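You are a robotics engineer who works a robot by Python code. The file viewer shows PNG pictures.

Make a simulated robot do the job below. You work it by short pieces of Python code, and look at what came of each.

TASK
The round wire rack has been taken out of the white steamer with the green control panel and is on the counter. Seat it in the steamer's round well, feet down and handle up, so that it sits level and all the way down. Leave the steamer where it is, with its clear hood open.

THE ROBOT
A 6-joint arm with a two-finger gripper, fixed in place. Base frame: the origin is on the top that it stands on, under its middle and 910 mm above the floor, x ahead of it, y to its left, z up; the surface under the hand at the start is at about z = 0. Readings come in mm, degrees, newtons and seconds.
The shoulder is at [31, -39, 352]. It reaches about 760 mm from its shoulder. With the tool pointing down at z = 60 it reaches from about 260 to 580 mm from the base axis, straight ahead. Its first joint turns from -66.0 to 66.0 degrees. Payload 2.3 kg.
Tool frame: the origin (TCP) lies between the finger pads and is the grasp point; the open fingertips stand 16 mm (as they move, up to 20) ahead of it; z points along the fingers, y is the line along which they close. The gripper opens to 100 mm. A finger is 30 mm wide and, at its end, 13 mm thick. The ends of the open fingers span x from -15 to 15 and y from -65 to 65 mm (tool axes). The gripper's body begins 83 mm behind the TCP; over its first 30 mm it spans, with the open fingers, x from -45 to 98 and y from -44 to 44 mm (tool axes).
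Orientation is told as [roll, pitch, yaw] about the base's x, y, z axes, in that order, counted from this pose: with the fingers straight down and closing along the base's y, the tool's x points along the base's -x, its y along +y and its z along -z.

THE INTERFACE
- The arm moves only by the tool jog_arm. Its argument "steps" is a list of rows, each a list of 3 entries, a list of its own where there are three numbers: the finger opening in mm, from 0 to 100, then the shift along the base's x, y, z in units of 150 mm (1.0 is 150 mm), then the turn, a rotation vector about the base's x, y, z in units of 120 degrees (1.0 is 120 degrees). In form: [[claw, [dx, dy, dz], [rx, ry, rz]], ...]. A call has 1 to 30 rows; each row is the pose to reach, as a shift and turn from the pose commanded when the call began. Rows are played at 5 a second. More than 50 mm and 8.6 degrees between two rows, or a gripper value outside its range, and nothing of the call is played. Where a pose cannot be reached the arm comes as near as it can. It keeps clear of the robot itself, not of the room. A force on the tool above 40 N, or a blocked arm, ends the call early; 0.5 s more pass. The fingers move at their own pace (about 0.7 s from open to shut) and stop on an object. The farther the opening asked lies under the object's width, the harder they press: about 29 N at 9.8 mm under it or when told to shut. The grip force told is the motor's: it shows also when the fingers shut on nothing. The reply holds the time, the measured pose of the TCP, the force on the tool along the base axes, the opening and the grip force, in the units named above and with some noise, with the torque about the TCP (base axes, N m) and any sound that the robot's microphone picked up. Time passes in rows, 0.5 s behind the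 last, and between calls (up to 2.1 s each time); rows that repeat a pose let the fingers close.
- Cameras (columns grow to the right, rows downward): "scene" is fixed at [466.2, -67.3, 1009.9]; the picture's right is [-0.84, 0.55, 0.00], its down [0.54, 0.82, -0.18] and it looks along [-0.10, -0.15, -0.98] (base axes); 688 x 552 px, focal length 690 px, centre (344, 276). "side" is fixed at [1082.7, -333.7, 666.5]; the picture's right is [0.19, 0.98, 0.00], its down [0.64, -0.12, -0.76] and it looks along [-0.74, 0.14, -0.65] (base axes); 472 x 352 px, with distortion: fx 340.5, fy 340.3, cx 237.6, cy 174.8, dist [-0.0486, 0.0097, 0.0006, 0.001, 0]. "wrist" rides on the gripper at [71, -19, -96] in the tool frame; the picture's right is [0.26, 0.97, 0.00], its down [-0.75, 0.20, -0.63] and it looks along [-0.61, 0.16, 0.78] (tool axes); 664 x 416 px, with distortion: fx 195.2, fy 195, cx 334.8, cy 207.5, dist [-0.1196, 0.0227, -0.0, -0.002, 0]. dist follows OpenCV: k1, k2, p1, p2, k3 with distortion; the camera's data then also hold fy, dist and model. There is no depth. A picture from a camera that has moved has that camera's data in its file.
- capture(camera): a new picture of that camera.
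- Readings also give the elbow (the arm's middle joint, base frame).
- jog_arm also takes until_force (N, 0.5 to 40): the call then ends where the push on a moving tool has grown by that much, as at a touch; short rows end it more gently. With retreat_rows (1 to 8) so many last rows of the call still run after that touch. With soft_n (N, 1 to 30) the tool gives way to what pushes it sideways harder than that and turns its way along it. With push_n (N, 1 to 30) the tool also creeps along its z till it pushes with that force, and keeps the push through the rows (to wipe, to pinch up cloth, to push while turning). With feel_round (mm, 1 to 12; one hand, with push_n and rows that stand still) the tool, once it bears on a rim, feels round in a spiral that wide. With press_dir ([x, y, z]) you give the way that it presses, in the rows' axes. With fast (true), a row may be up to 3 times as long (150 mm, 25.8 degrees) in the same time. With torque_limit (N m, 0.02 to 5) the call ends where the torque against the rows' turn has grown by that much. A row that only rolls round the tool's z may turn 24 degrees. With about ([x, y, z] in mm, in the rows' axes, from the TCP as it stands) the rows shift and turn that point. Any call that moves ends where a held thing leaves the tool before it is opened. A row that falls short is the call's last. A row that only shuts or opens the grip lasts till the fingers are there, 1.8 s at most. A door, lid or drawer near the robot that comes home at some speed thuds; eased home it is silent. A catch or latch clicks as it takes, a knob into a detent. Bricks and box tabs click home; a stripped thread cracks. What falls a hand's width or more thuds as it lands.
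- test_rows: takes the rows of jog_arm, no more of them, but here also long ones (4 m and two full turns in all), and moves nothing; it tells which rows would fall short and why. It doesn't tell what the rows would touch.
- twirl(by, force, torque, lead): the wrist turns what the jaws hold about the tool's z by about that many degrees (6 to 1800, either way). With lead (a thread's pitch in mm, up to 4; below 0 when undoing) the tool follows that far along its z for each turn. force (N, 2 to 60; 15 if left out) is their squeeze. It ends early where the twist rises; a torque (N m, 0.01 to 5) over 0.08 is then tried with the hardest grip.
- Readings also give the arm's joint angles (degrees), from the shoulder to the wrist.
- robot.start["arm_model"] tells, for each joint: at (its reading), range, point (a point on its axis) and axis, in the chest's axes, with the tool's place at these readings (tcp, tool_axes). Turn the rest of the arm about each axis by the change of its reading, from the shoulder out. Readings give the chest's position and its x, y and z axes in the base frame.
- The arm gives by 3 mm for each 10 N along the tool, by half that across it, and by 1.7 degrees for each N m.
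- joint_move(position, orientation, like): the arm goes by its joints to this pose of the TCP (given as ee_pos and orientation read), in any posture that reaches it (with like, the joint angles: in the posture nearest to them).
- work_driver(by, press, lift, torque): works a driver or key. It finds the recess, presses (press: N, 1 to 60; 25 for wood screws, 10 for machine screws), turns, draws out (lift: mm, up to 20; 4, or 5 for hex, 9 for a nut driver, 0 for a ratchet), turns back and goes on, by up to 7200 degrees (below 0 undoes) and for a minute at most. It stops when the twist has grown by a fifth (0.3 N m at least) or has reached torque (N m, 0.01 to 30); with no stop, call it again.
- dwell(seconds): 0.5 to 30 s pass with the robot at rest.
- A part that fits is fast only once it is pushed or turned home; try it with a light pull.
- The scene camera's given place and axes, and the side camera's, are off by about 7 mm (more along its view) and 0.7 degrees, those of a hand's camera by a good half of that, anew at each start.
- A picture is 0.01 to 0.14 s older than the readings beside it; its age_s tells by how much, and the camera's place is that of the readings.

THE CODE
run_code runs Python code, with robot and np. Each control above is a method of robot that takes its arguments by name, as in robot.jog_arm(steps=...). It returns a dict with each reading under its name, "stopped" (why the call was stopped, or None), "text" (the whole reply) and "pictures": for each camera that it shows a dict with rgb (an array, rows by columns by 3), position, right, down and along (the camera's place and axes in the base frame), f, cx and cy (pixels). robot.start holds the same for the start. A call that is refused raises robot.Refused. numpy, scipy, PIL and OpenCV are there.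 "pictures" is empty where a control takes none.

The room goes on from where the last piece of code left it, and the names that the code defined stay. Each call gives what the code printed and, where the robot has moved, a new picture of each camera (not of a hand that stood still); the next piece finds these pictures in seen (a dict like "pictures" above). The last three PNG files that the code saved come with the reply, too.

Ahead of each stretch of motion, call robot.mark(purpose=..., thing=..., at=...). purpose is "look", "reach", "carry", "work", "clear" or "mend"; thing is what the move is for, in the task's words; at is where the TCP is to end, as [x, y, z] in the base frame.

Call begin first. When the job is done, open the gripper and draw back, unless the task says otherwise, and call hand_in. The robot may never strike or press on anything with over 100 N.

Request:
begin()

```text
The code runs in /workdir/runs/start0.
clock: 0.0
ee_pos: [188.3, -236.9, 275.3]
orientation: [-0.1, 0.0, 0.0]
wrist_force: [0.3, 0.2, -0.5]
moment: [0.0, -0.02, 0.03]
width: 100.0
grip_force: 0.1
joint angles: [51.6, 7.3, 0.0, 128.5, 0.0, 44.2, -51.5]
elbow: [69.6, -88.3, 643.0]
chest position: [0.5, 0.9, 353.0]
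chest axes: [[1.0, 0.0, 0.0], [0.0, 1.0, 0.0], [0.0, 0.0, 1.0]]
at 0 s; pictures: scene, wrist, side
```

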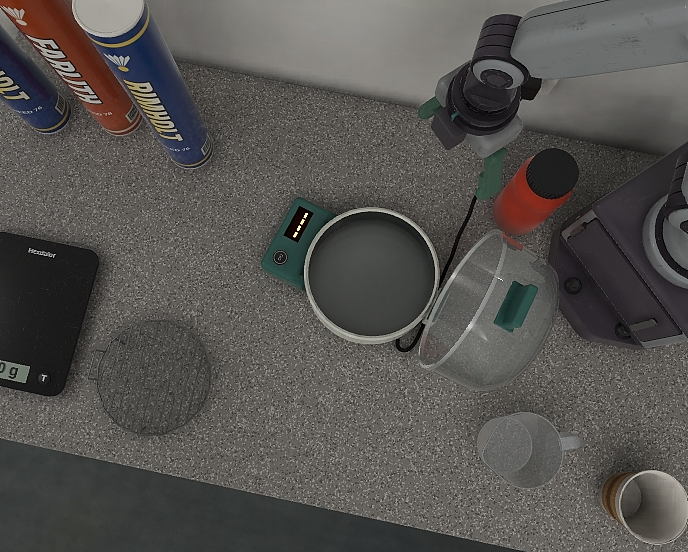

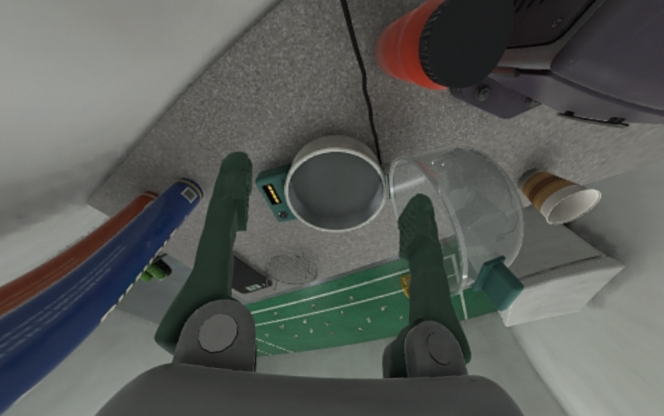

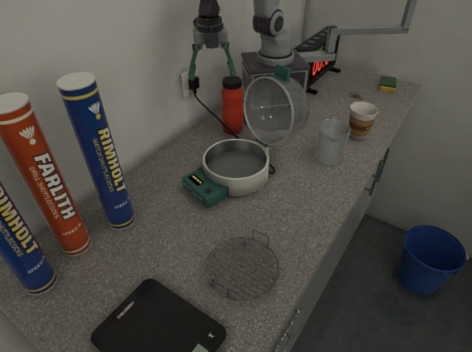

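```python
import cv2, json
from PIL import Image
S=robot.start
print({k:v for k,v in S.items() if k not in('pictures',)})
for k,p in S['pictures'].items():
    print(k,{a:b for a,b in p.items() if a!='rgb'})
def crop(p,box,sc,name):
    im=Image.fromarray(p['rgb'] if isinstance(p,dict) else p).crop(box)
    im=im.resize((int(im.width*sc),int(im.height*sc)),Image.BICUBIC); im.save(name)
P=S['pictures']
crop(P['scene'],(70,300,230,450),6,'a.png')
crop(P['side'],(190,215,300,315),9,'b.png')
crop(P['scene'],(250,180,580,410),3.3,'c.png')
```

```text
{'stopped': None, 'text': 'clock: 0.0\nee_pos: [188.3, -236.9, 275.3]\norientation: [-0.1, 0.0, 0.0]\nwrist_force: [0.3, 0.2, -0.5]\nmoment: [0.0, -0.02, 0.03]\nwidth: 100.0\ngrip_force: 0.1\njoint angles: [51.6, 7.3, 0.0, 128.5, 0.0, 44.2, -51.5]\nelbow: [69.6, -88.3, 643.0]\nchest position: [0.5, 0.9, 353.0]\nchest axes: [[1.0, 0.0, 0.0], [0.0, 1.0, 0.0], [0.0, 0.0, 1.0]]', 'clock': 0.0, 'ee_pos': [188.3, -236.9, 275.3], 'orientation': [-0.1, 0.0, 0.0], 'wrist_force': [0.3, 0.2, -0.5], 'moment': [0.0, -0.02, 0.03], 'width': 100.0, 'grip_force': 0.1, 'joint angles': [51.6, 7.3, 0.0, 128.5, 0.0, 44.2, -51.5], 'elbow': [69.6, -88.3, 643.0], 'chest position': [0.5, 0.9, 353.0], 'chest axes': [[1.0, 0.0, 0.0], [0.0, 1.0, 0.0], [0.0, 0.0, 1.0]], 'arm_model': {'at': [51.56, 7.31, 0.0, 128.46, -0.03, 44.23, -51.54], 'range': [[-64.0, 64.0], [-84.0, 118.0], [0.0, 0.0], [2.0, 147.0], [-164.0, 164.0], [-115.0, 115.0], [-172.0, 172.0]], 'point': [[0.0, 0.0, -112.0], [31.1, -39.2, 0.0], [38.1, -48.0, 88.4], [70.6, -89.0, 291.3], [116.0, -146.1, 253.8], [187.6, -236.4, 135.4], [187.6, -236.4, 72.4]], 'axis': [[0.0, 0.0, -1.0], [0.7833, 0.6217, 0.0], [0.0, 0.0, 0.0], [0.7833, 0.6217, 0.0], [0.4337, -0.5464, -0.7165], [0.783, 0.622, -0.0004],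 [-0.0003, -0.0003, -1.0]], 'slides': [False, False, False, False, False, False, False], 'tcp': [187.6, -236.5, -77.6], 'tool_axes': [[-1.0, -0.0001, 0.0003], [-0.0001, 1.0, -0.0003], [-0.0003, -0.0003, -1.0]]}}
scene {'position': array([ 466.2,  -67.3, 1009.9]), 'right': array([-0.8351,  0.5501,  0.    ]), 'down': array([ 0.5412,  0.8216, -0.179 ]), 'along': array([-0.0985, -0.1495, -0.9838]), 'f': 689.8, 'cx': 344.0, 'cy': 276.0, 'age_s': 0.043}
wrist {'position': array([ 116.8, -254.7,  369.7]), 'right': array([-2.573e-01,  9.664e-01,  3.000e-04]), 'down': array([0.7489, 0.1992, 0.6321]), 'along': array([ 0.6107,  0.1629, -0.7749]), 'f': 195.2, 'cx': 334.8, 'cy': 207.5, 'fy': 195.0, 'dist': array([-0.1196,  0.0227, -0.    , -0.002 ,  0.    ]), 'model': 'radial', 'age_s': 0.034}
side {'position': array([1082.7, -333.7,  666.5]), 'right': array([0.1895, 0.9819, 0.    ]), 'down': array([ 0.6406, -0.1236, -0.7578]), 'along': array([-0.7441,  0.1436, -0.6524]), 'f': 340.5, 'cx': 237.6, 'cy': 174.8, 'fy': 340.3, 'dist': array([-0.0486,  0.0097,  0.0006,  0.001 ,  0.    ]), 'model': 'radial', 'age_s': 0.028}
at 0 s; pictures: a.png, b.png, c.png
```

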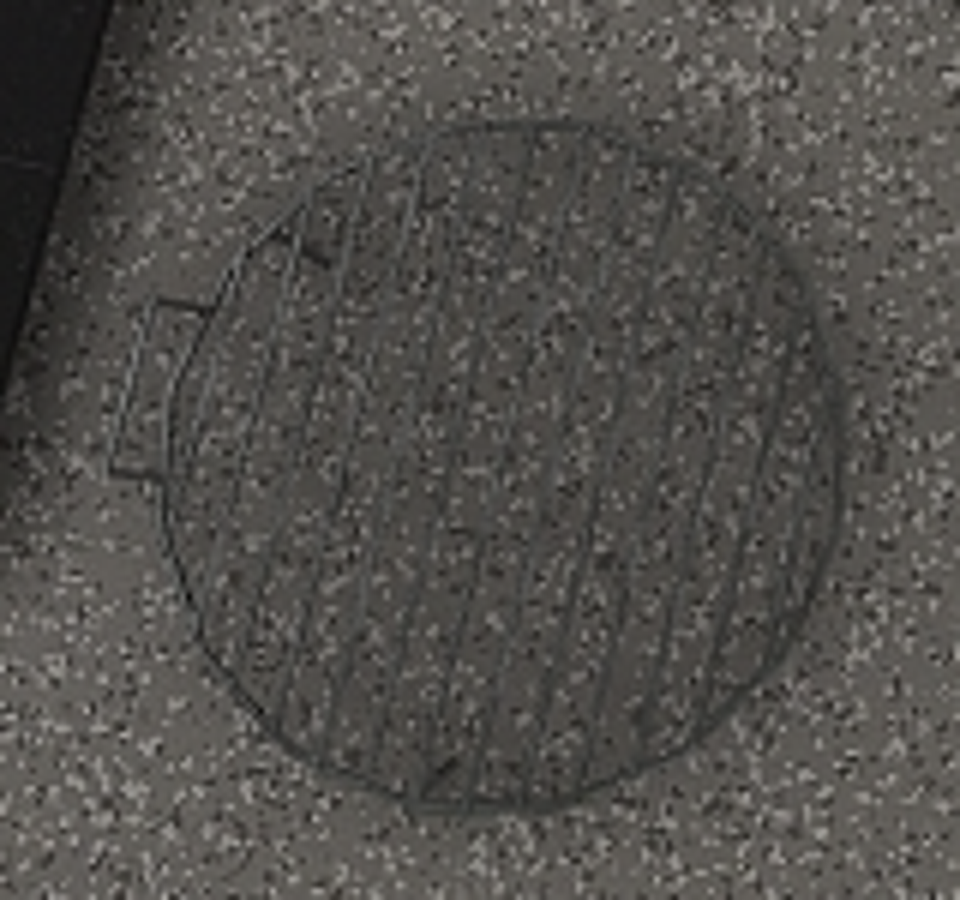

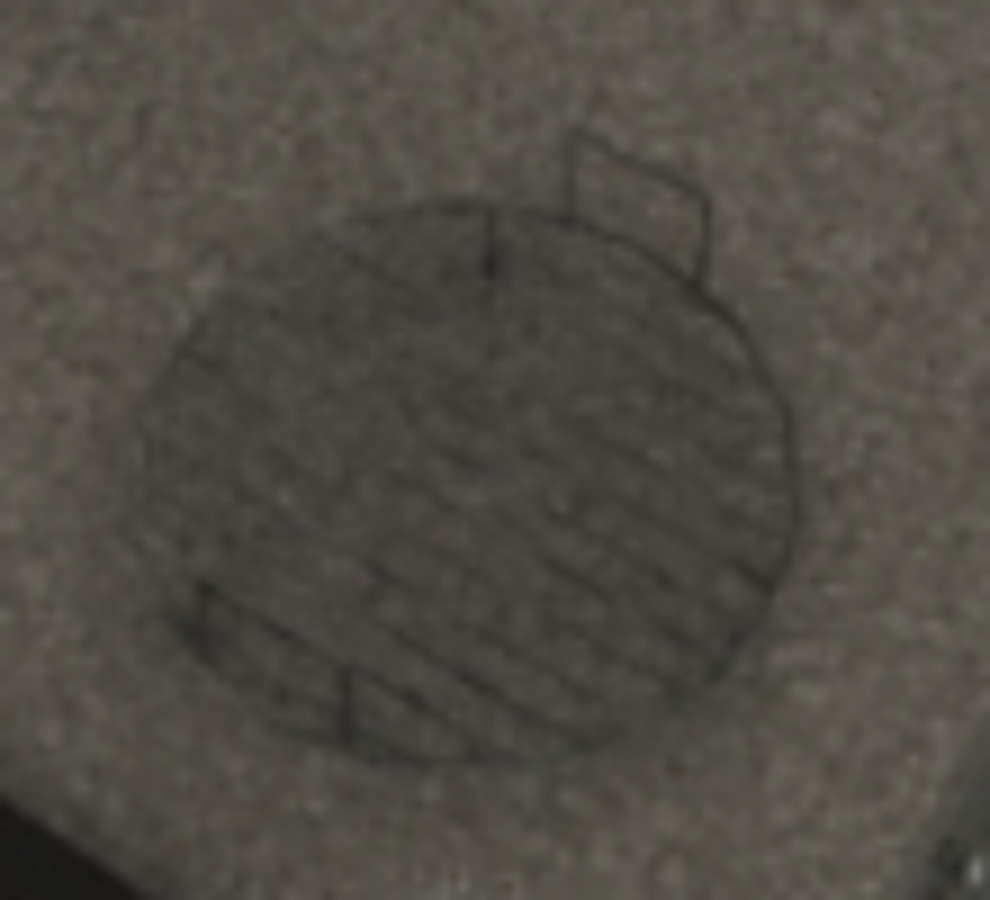

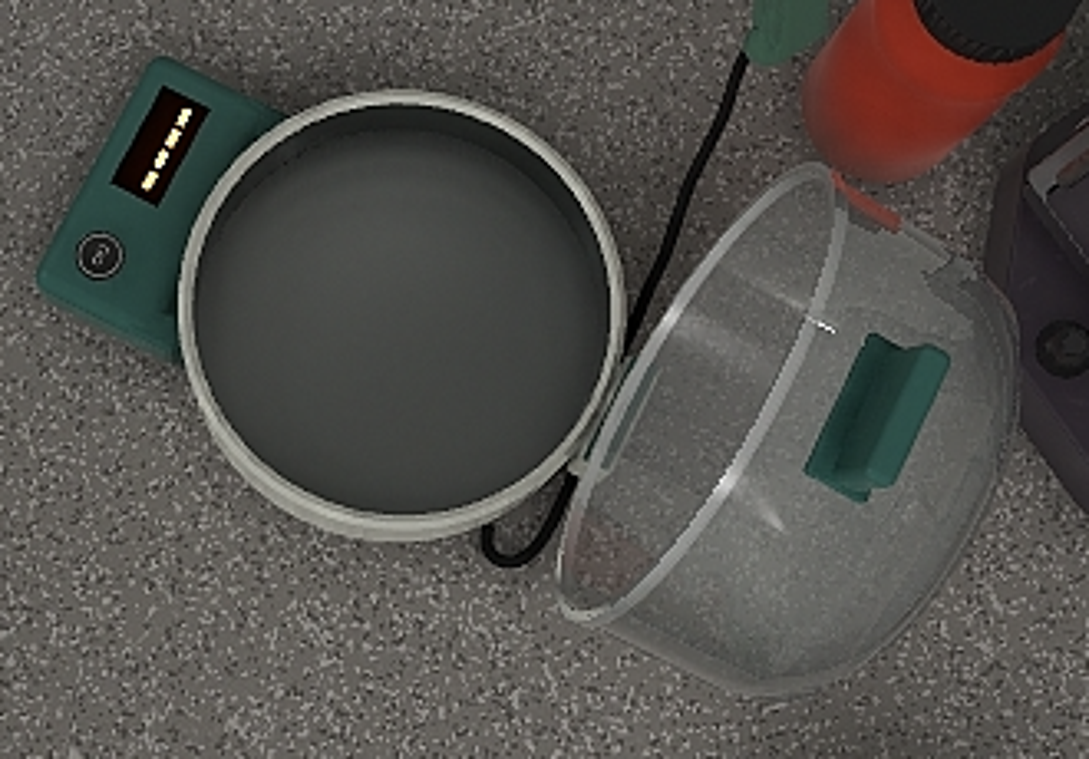

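```python
def avg(cam,n=12):
    A=[]
    for i in range(n):
        r=robot.capture(camera=cam); p=r['pictures'][cam]; A.append(p['rgb'].astype(float))
    p=dict(p); p['f32']=np.mean(A,0); p['rgb']=np.clip(p['f32'],0,255).astype(np.uint8); return p
sc0=avg('scene'); sd0=avg('side',20); wr0=avg('wrist')
def crop(p,box,sc,name,lo=None,hi=None):
    a=p['f32'] if 'f32' in p else p['rgb'].astype(float)
    a=a[box[1]:box[3],box[0]:box[2]]
    a=cv2.resize(a,None,fx=sc,fy=sc,interpolation=cv2.INTER_CUBIC)
    if lo is None: lo,hi=np.percentile(a,[0.3,99.7])
    Image.fromarray(np.clip((a-lo)/(hi-lo)*255,0,255).astype(np.uint8)).save(name)
crop(sc0,(70,300,230,450),6,'a.png',30,150)
crop(sd0,(190,215,300,315),9,'b.png',40,110)
crop(wr0,(250,240,340,300),11,'c.png')
print(robot.capture(camera='side')['clock'])
```

```text
Traceback (most recent call last):
  File "code2", line 17, in <module>
    print(robot.capture(camera='side')['clock'])
          ~~~~~~~~~~~~~~~~~~~~~~~~~~~~^^^^^^^^^
KeyError: 'clock'
at 0 s; pictures: a.png, b.png, c.png
```

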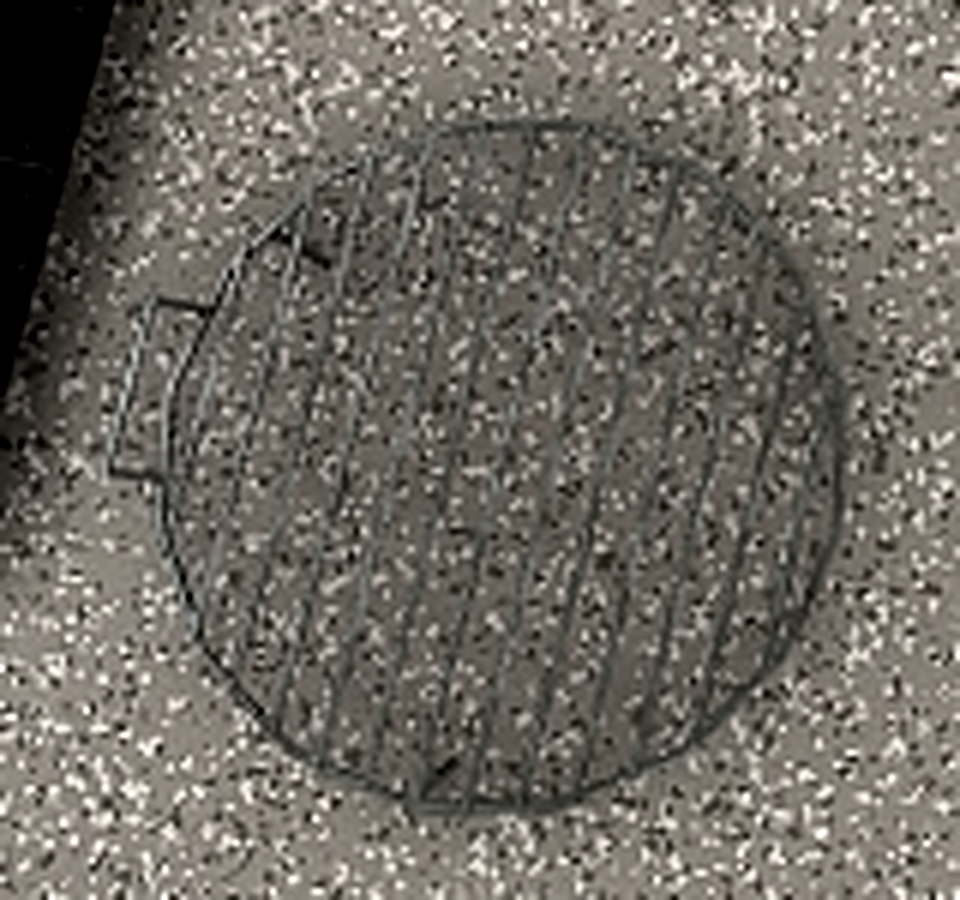

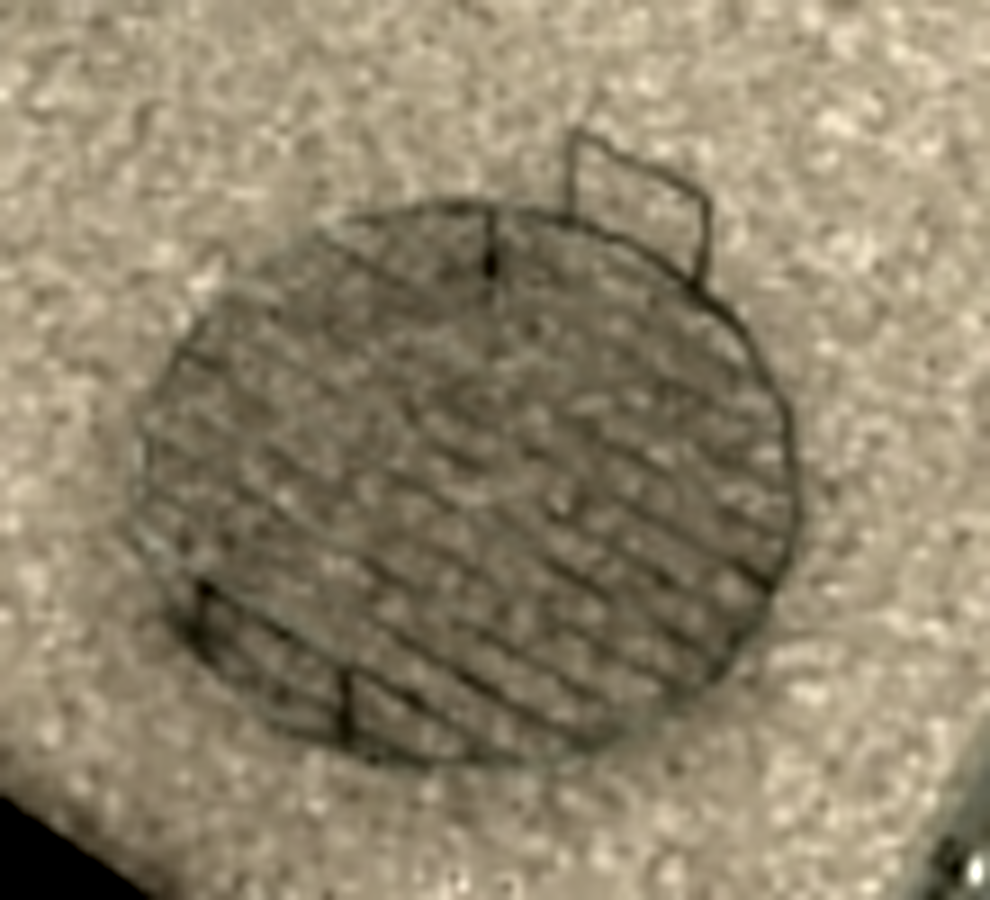

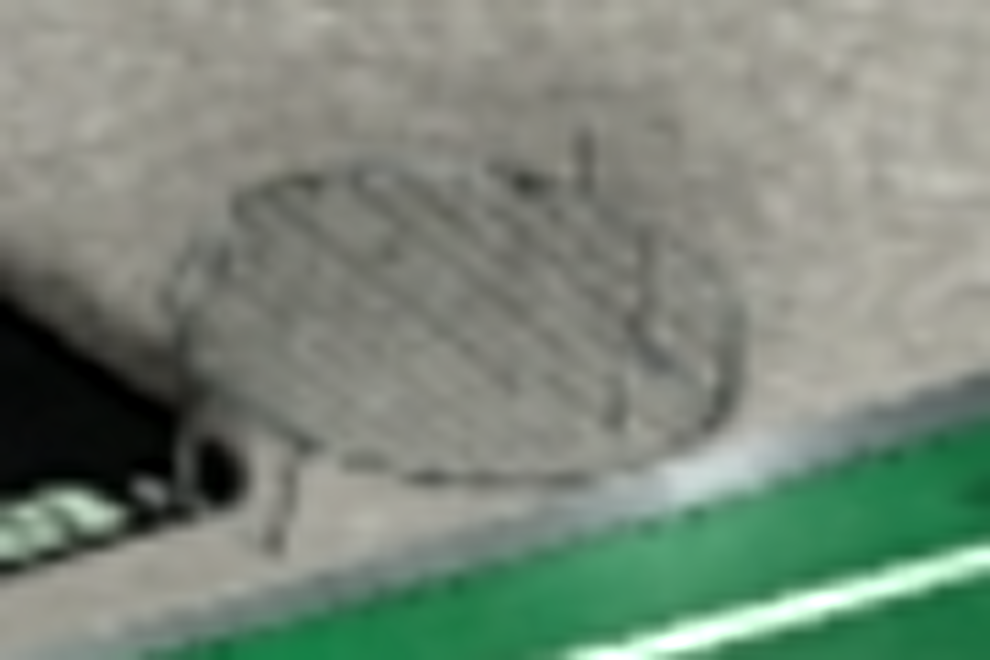

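```python
from scipy.optimize import least_squares
from scipy.spatial.transform import Rotation as Rot
def Kd(p):
    K=np.array([[p['f'],0,p['cx']],[0,p.get('fy',p['f']),p['cy']],[0,0,1.]]); d=np.array(p.get('dist',np.zeros(5)),float); return K,d
def Rc(p): return np.array([p['right'],p['down'],p['along']],float)
def proj(p,X):
    X=np.atleast_2d(X).astype(float); K,d=Kd(p); c=(X-p['position'])@Rc(p).T
    return cv2.projectPoints(c,np.zeros(3),np.zeros(3),K,d)[0][:,0]
def ray(p,uv):
    K,d=Kd(p); n=cv2.undistortPointsIter(np.array([[uv]],float),K,d,None,None,(3,100,1e-9))[0,0]
    v=np.array([n[0],n[1],1])@Rc(p); return v/np.linalg.norm(v)
def onz(p,uv,z):
    v=ray(p,uv); return p['position']+v*(z-p['position'][2])/v[2]
def tri(obs):
    A=np.zeros((3,3));b=np.zeros(3)
    for p,uv in obs:
        v=ray(p,uv);M=np.eye(3)-np.outer(v,v);A+=M;b+=M@p['position']
    X=np.linalg.solve(A,b); return X,[np.round(proj(p,X)[0]-uv,1) for p,uv in obs]
def un(box,sc,x,y): return np.array([box[0]+(x+.5)/sc-.5,box[1]+(y+.5)/sc-.5])
np.set_printoptions(precision=1,suppress=True)
a=lambda x,y:un((70,300),6,x,y); b=lambda x,y:un((190,215),9,x,y); c=lambda x,y:un((250,240),11,x,y)
print('far top1',tri([(sc0,a(153,301)),(sd0,b(205,585))]))
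print('far top2',tri([(sc0,a(110,471)),(sd0,b(345,675)),(wr0,c(272,550))]))
print('far bot1',tri([(sc0,a(213,311)),(sd0,b(205,660))]))
print('far bot2',tri([(sc0,a(166,478)),(sd0,b(347,748)),(wr0,c(295,452))]))
print('foot top',tri([(sc0,a(740,215)),(sd0,b(490,208))]))
for z in (0,15,20,25):
    print(z,[onz(sd0,b(*q),z) for q in [(570,217),(702,288)]],[onz(sd0,b(*q),z+30) for q in [(577,130),(708,197)]])
# ring fit
ra=[(520,125),(600,130),(700,178),(775,248),(820,330),(842,440),(838,520),(805,620),(740,705),(640,775),(530,808),(420,803),(320,765),(240,692),(190,600),(166,480),(175,380),(213,311),(275,232)]
rb=[(350,218),(420,207),(490,207),(570,218),(640,248),(702,288),(750,338),(785,410),(797,510),(775,590),(720,675),(600,745),(500,765),(420,765),(347,748),(140,450),(185,355)]
rc=[(240,205),(300,178),(525,182),(735,330),(725,410),(650,462),(560,482),(430,478),(350,462),(185,360)]
def circ(pts):
    pts=np.array(pts)[:,:2];A=np.c_[2*pts,np.ones(len(pts))];s=np.linalg.lstsq(A,(pts**2).sum(1),rcond=None)[0];r=np.sqrt(s[2]+s[0]**2+s[1]**2)
    return np.array([s[0],s[1],r,np.std(np.linalg.norm(pts-s[:2],axis=1))])
for z in (0,10,20,30):
    print(z,circ([onz(sc0,a(*q),z) for q in ra]),circ([onz(sd0,b(*q),z) for q in rb]),circ([onz(wr0,c(*q),z) for q in rc]))
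crop(sc0,(290,195,455,355),6,'a.png',10,200)
crop(sd0,(175,55,325,215),6,'b.png')
crop(wr0,(250,120,410,245),6,'c.png')
```

```text
far top1 (array([ 709.1, -311.2,   74.3]), [array([-0.2, -0.9]), array([0.6, 0.1])])
far top2 (array([ 735. , -286.6,   67.9]), [array([ 0.9, -3.1]), array([-0.4,  1.4]), array([1.2, 0.8])])
far bot1 (array([ 707.1, -311.5,   40.1]), [array([-0.4, -1.7]), array([1.1, 0.2])])
far bot2 (array([ 734.2, -286.2,   36. ]), [array([ 0.6, -3.5]), array([-0.2,  1.3]), array([1.2, 0.7])])
foot top (array([ 597. , -241.6,   57.7]), [array([ 2.2, 11.8]), array([-7.1, -1.8])])
0 [array([ 566.8, -195.8,    0. ]), array([ 597. , -166.4,   -0. ])] [array([ 561.6, -193.6,   30. ]), array([ 590.5, -164.8,   30. ])]
15 [array([ 578.4, -198.9,   15. ]), array([ 608. , -170.1,   15. ])] [array([ 573.9, -196.9,   45. ]), array([ 602.1, -168.8,   45. ])]
20 [array([ 582.3, -199.9,   20. ]), array([ 611.6, -171.4,   20. ])] [array([ 578., -198.,   50.]), array([ 605.9, -170.1,   50. ])]
25 [array([ 586.2, -200.9,   25. ]), array([ 615.2, -172.6,   25. ])] [array([ 582.1, -199.1,   55. ]), array([ 609.8, -171.4,   55. ])]
0 [ 676.9 -248.5   81.9    0.6] [ 639.5 -238.6   83.8    0.7] [ 714.4 -249.4   88.2    1.1]
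10 [ 674.8 -246.7   81.1    0.6] [ 646.2 -240.1   82.5    0.7] [ 698.2 -249.6   85.8    1. ]
20 [ 672.7 -244.9   80.3    0.6] [ 652.8 -241.5   81.3    0.7] [ 682.  -249.7   83.4    1. ]
30 [ 670.6 -243.1   79.5    0.6] [ 659.5 -242.9   80.     0.7] [ 665.9 -249.9   81.     1. ]
at 0 s; pictures: a.png, b.png, c.png
```

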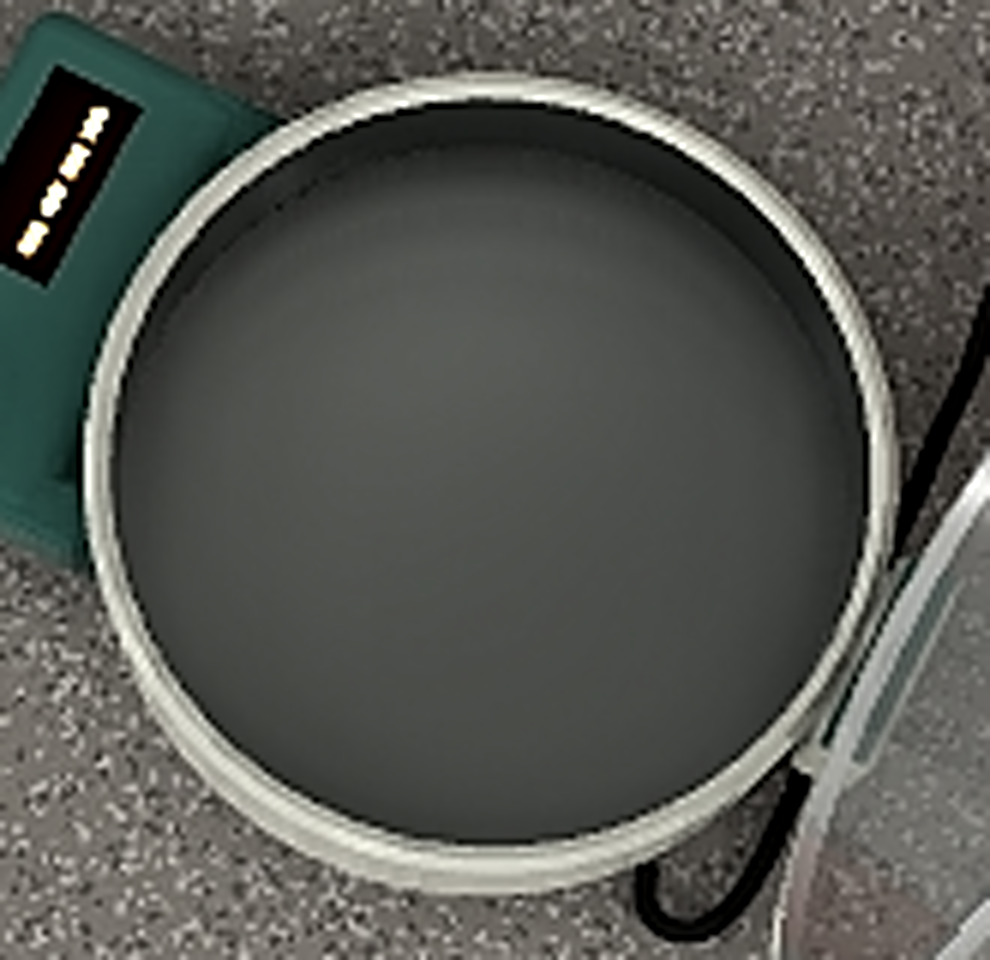

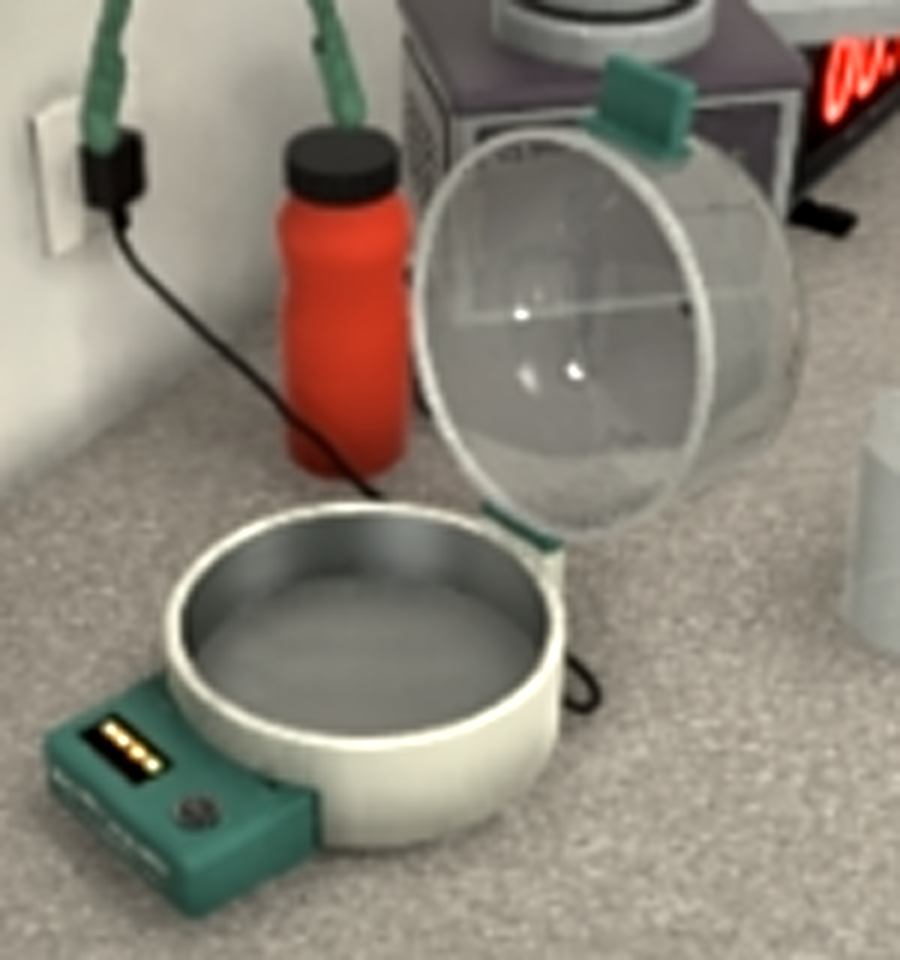

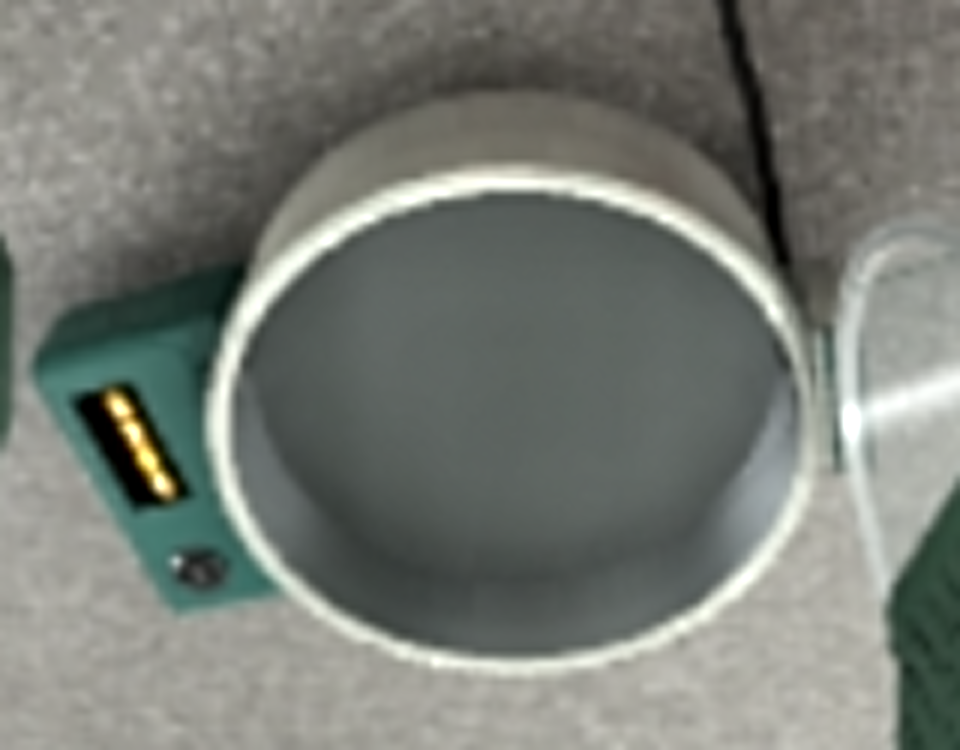

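```python
from scipy.ndimage import map_coordinates, gaussian_filter
def gray(p): return (p['f32'] if 'f32' in p else p['rgb'].astype(float)).mean(2)
a2=lambda x,y:un((290,195),6,x,y); b2=lambda x,y:un((175,55),6,x,y); c2=lambda x,y:un((250,120),6,x,y)
def ridge(p,pts,n=72,w=3.0,skip=None):
    e=cv2.fitEllipse(np.array(pts,np.float32)); (cx,cy),(A,B),t=e; t=np.radians(t); g=gray(p); out=[]
    for th in np.linspace(0,2*np.pi,n,endpoint=False):
        R=np.array([[np.cos(t),-np.sin(t)],[np.sin(t),np.cos(t)]])
        q=np.array([cx,cy])+R@[A/2*np.cos(th),B/2*np.sin(th)]; nn=R@[np.cos(th)/A,np.sin(th)/B]; nn/=np.linalg.norm(nn)
        s=np.linspace(-w,w,61); v=map_coordinates(g,[q[1]+s*nn[1],q[0]+s*nn[0]],order=3)
        i=np.argmax(np.gradient(v)); out.append(q+s[i]*nn)
    return np.array(out)
rimA=ridge(sc0,[a2(*q) for q in [(490,100),(870,470),(490,845),(112,470),(755,205),(225,205),(230,735),(750,740)]])
rimB=ridge(sd0,[b2(*q) for q in [(365,512),(550,620),(365,738),(182,625),(250,535),(480,535),(250,715),(480,710)]],w=1.5)
rimC=ridge(wr0,[c2(*q) for q in [(520,192),(800,430),(520,658),(232,430),(320,255),(715,255),(320,600),(720,592)]],w=2)
for z in (55,65,70,75,80,85):
    print(z,[circ([onz(p,q,z) for q in r]) for p,r in((sc0,rimA),(sd0,rimB),(wr0,rimC))])
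flA=[a2(*q) for q in [(490,142),(600,160),(700,212),(780,290),(830,380),(380,160),(290,205),(210,280)]]
flB=[b2(*q) for q in [(365,576),(440,586),(500,615),(290,586),(235,615),(205,650)]]
flC=[c2(*q) for q in [(245,380),(270,460),(330,525),(430,572),(520,580),(600,568),(700,515),(755,450),(785,375)]]
for z in (20,25,30,35,40):
    print(z,[np.mean([np.linalg.norm(onz(p,q,z)[:2]-circ([onz(p,q,78) for q in r])[:2]) for q in f]).round(1) for p,r,f in((sc0,rimA,flA),(sd0,rimB,flB),(wr0,rimC,flC))])
print('button',tri([(sc0,un((250,180),3.3,100,255)),(sd0,b2(195,812)),(wr0,c2(200,568))]))
print('hood handle',tri([(sc0,un((250,180),3.3,930,342)),(sd0,b2(610,58))]),tri([(sc0,un((250,180),3.3,870,478)),(sd0,b2(680,88))]))
```

```text
55 [array([ 335.6, -195.7,   89.3,    0.2]), array([ 307.2, -190.5,   90.4,    0.5]), array([ 336.4, -194.8,   94.4,    0.5])]
65 [array([ 336.9, -194.4,   88.4,    0.2]), array([ 319.9, -192.8,   88.9,    0.5]), array([ 329.4, -196.7,   91.4,    0.4])]
70 [array([ 337.6, -193.7,   87.9,    0.2]), array([ 326.2, -194. ,   88.2,    0.5]), array([ 325.9, -197.6,   89.9,    0.4])]
75 [array([ 338.3, -193. ,   87.4,    0.2]), array([ 332.5, -195.2,   87.4,    0.5]), array([ 322.4, -198.6,   88.4,    0.4])]
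80 [array([ 339. , -192.4,   87. ,    0.2]), array([ 338.9, -196.4,   86.7,    0.5]), array([ 318.9, -199.5,   86.9,    0.4])]
85 [array([ 339.7, -191.7,   86.5,    0.2]), array([ 345.2, -197.5,   85.9,    0.5]), array([ 315.4, -200.5,   85.4,    0.4])]
20 [np.float64(91.0), np.float64(104.4), np.float64(99.1)]
25 [np.float64(89.9), np.float64(98.8), np.float64(95.9)]
30 [np.float64(88.7), np.float64(93.5), np.float64(92.8)]
35 [np.float64(87.6), np.float64(88.2), np.float64(89.8)]
40 [np.float64(86.4), np.float64(83.2), np.float64(86.8)]
button (array([ 425.4, -289.8,   45.6]), [array([ 2.3, -3.5]), array([-0.2,  1.5]), array([1.2, 1.8])])
hood handle (array([234.6, -62.6, 297.7]), [array([-0.4, -1.6]), array([0.6, 0.1])]) (array([275.3, -40.2, 298.9]), [array([-0.9, -3.9]), array([1.6, 0.2])])
at 0 s; pictures: none, as the robot has not moved
```

```python
crop(sd0,(175,0,255,100),10,'a.png')
crop(sc0,(400,0,580,215),5,'b.png')
crop(wr0,(130,130,500,416),3,'c.png',0,140)
R0=np.diag([-1.,1,-1])
def Rof(o): return Rot.from_euler('xyz',o,degrees=True).as_matrix()@R0
def Rt(yaw,lean): return Rot.from_euler('z',yaw,degrees=True).as_matrix()@Rot.from_euler('y',-lean,degrees=True).as_matrix()@R0
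cmdP=np.array(S['ee_pos']); cmdR=Rof([0,0,0])
def row(w,P,R): return [float(w),((np.array(P)-cmdP)/150).tolist(),(Rot.from_matrix(R@cmdR.T).as_rotvec(degrees=True)/120).tolist()]
for lean in (15,18,20,22,25):
    r=robot.test_rows(steps=[row(70,[450,-250,275],Rt(-30,10)),row(70,[612,-190,60],Rt(-47,lean))]); print(lean,r['text'])
for uv in [(215,70),(400,105),(660,153),(0,437),(470,548),(98,255),(62,393)]: print(uv,onz(sc0,uv,0))
print('tube',onz(sc0,(191,148),0),tri([(sc0,(108,-5)),(sd0,(76,80))]))
print('bottle',tri([(sc0,(553,172)),(sd0,(232,79))]))
print('jug',tri([(sc0,(525,450)),(sd0,(334,126))]))
```

```text
15 would fall short: row 2 (row 2: the arm is stretched; short by 12.0 mm and 1.0 degrees; no clear posture reaches the last pose from here; it does with the tool turned by [-1.0, -15.0, 3.0] degrees about the base axes)
18 every row is in reach
20 every row is in reach
22 every row is in reach
25 every row is in reach
(215, 70) [ 353.4 -607.6    0. ]
(400, 105) [ 143.2 -399.     0. ]
(660, 153) [-146.6 -114.     0. ]
(0, 437) [ 903.7 -295.8    0. ]
(470, 548) [430.2 196.1   0. ]
(98, 255) [ 654.9 -449.9    0. ]
(62, 393) [ 799.5 -301.3    0. ]
tube [ 451.6 -517.7    0. ] (array([ 443.7, -520.6,  392.6]), [array([1.1, 1.8]), array([-1. , -0.5])])
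bottle (array([  99.5, -159.6,  201.7]), [array([-0.5, -1.8]), array([0.7, 0.2])])
jug (array([310.4, 103.5, 130. ]), [array([-0.3, -1.8]), array([0.8, 0. ])])
at 0 s; pictures: scene, wrist, side, a.png, b.png, c.png
```

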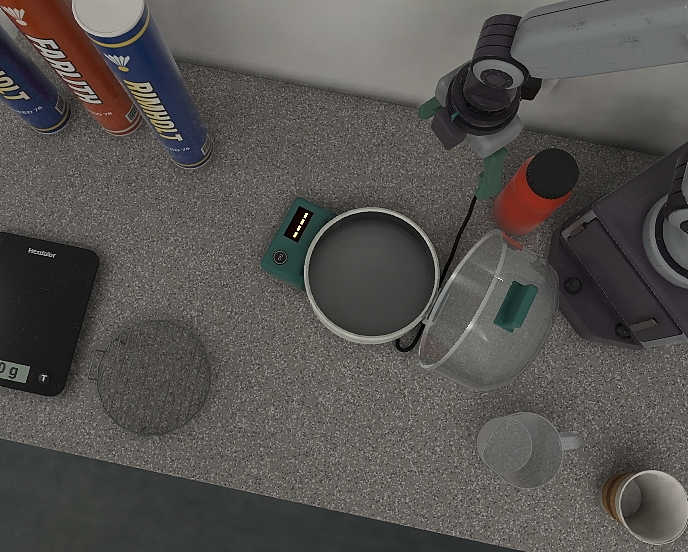

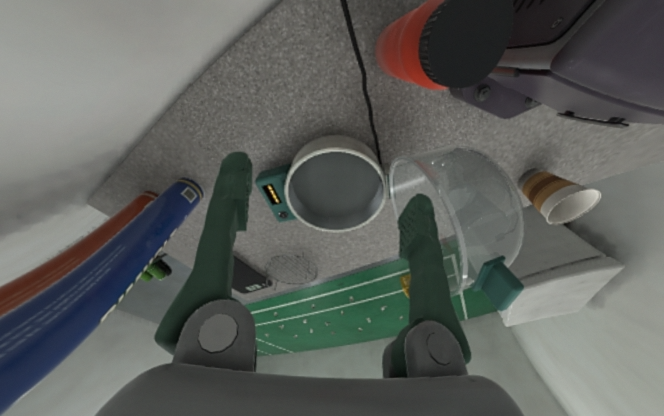

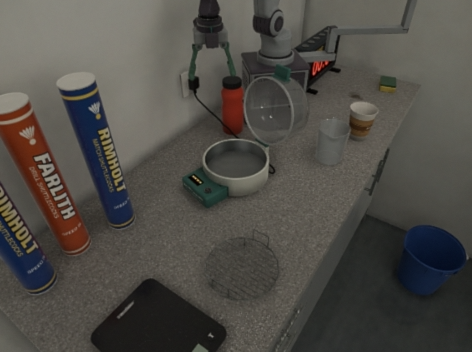

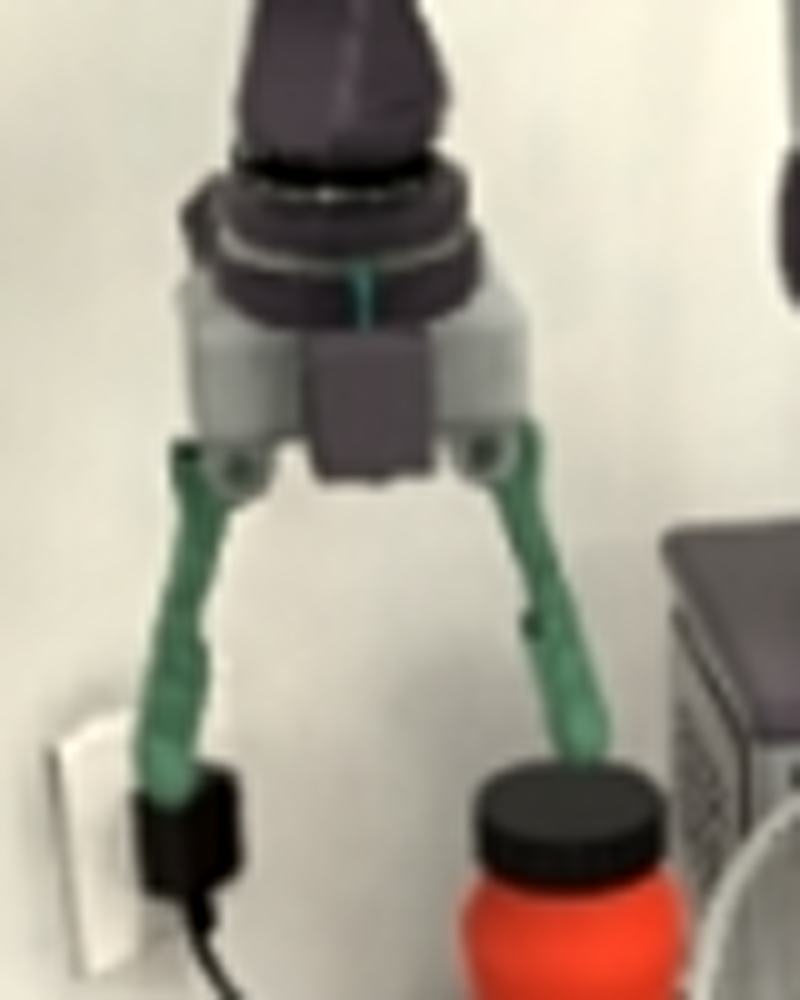

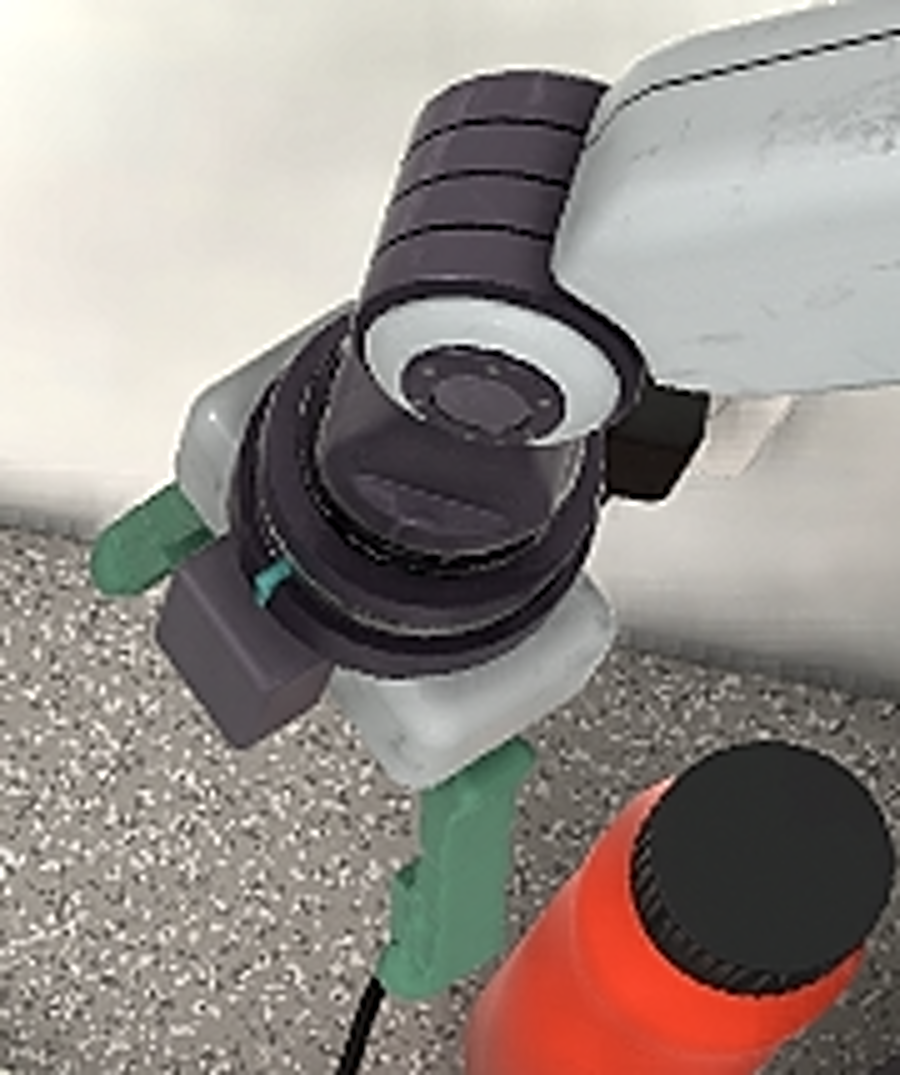

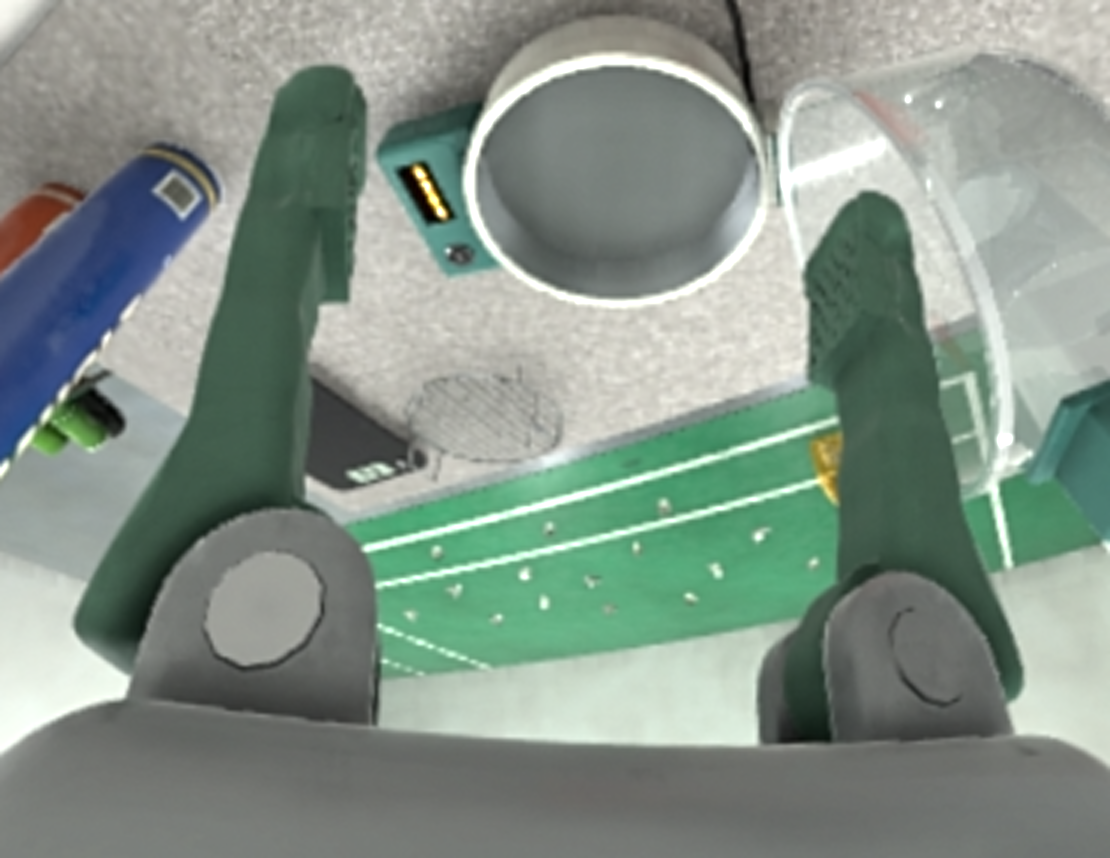

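```python
def rect_tool(p,P,R,x=15,name='a.png',yr=(-80,80),zr=(-100,40),sc=6,hi=140):
    ys=np.arange(yr[0],yr[1],1/sc); zs=np.arange(zr[0],zr[1],1/sc); Y,Z=np.meshgrid(ys,zs)
    X=np.c_[np.full(Y.size,x),Y.ravel(),Z.ravel()]@R.T+P
    uv=proj(p,X).reshape(*Y.shape,2).astype(np.float32)
    src=(p['f32'] if 'f32' in p else p['rgb']).astype(np.float32)
    im=np.clip(cv2.remap(src,uv[...,0],uv[...,1],cv2.INTER_CUBIC)/hi*255,0,255).astype(np.uint8)
    for y in range(yr[0],yr[1],10):
        for z in range(zr[0],zr[1],10):
            cv2.circle(im,(int((y-yr[0])*sc),int((z-zr[0])*sc)),3 if (y==0 or z==0) else 1,(255,0,0),-1)
    Image.fromarray(im).save(name)
rect_tool(wr0,np.array(S['ee_pos']),Rof(S['orientation']),15,'a.png')
rect_tool(wr0,np.array(S['ee_pos']),Rof(S['orientation']),-15,'b.png')
rect_tool(sd0,np.array(S['ee_pos']),Rof(S['orientation']),-15,'c.png')
```

```text
at 0 s; pictures: a.png, b.png, c.png
```

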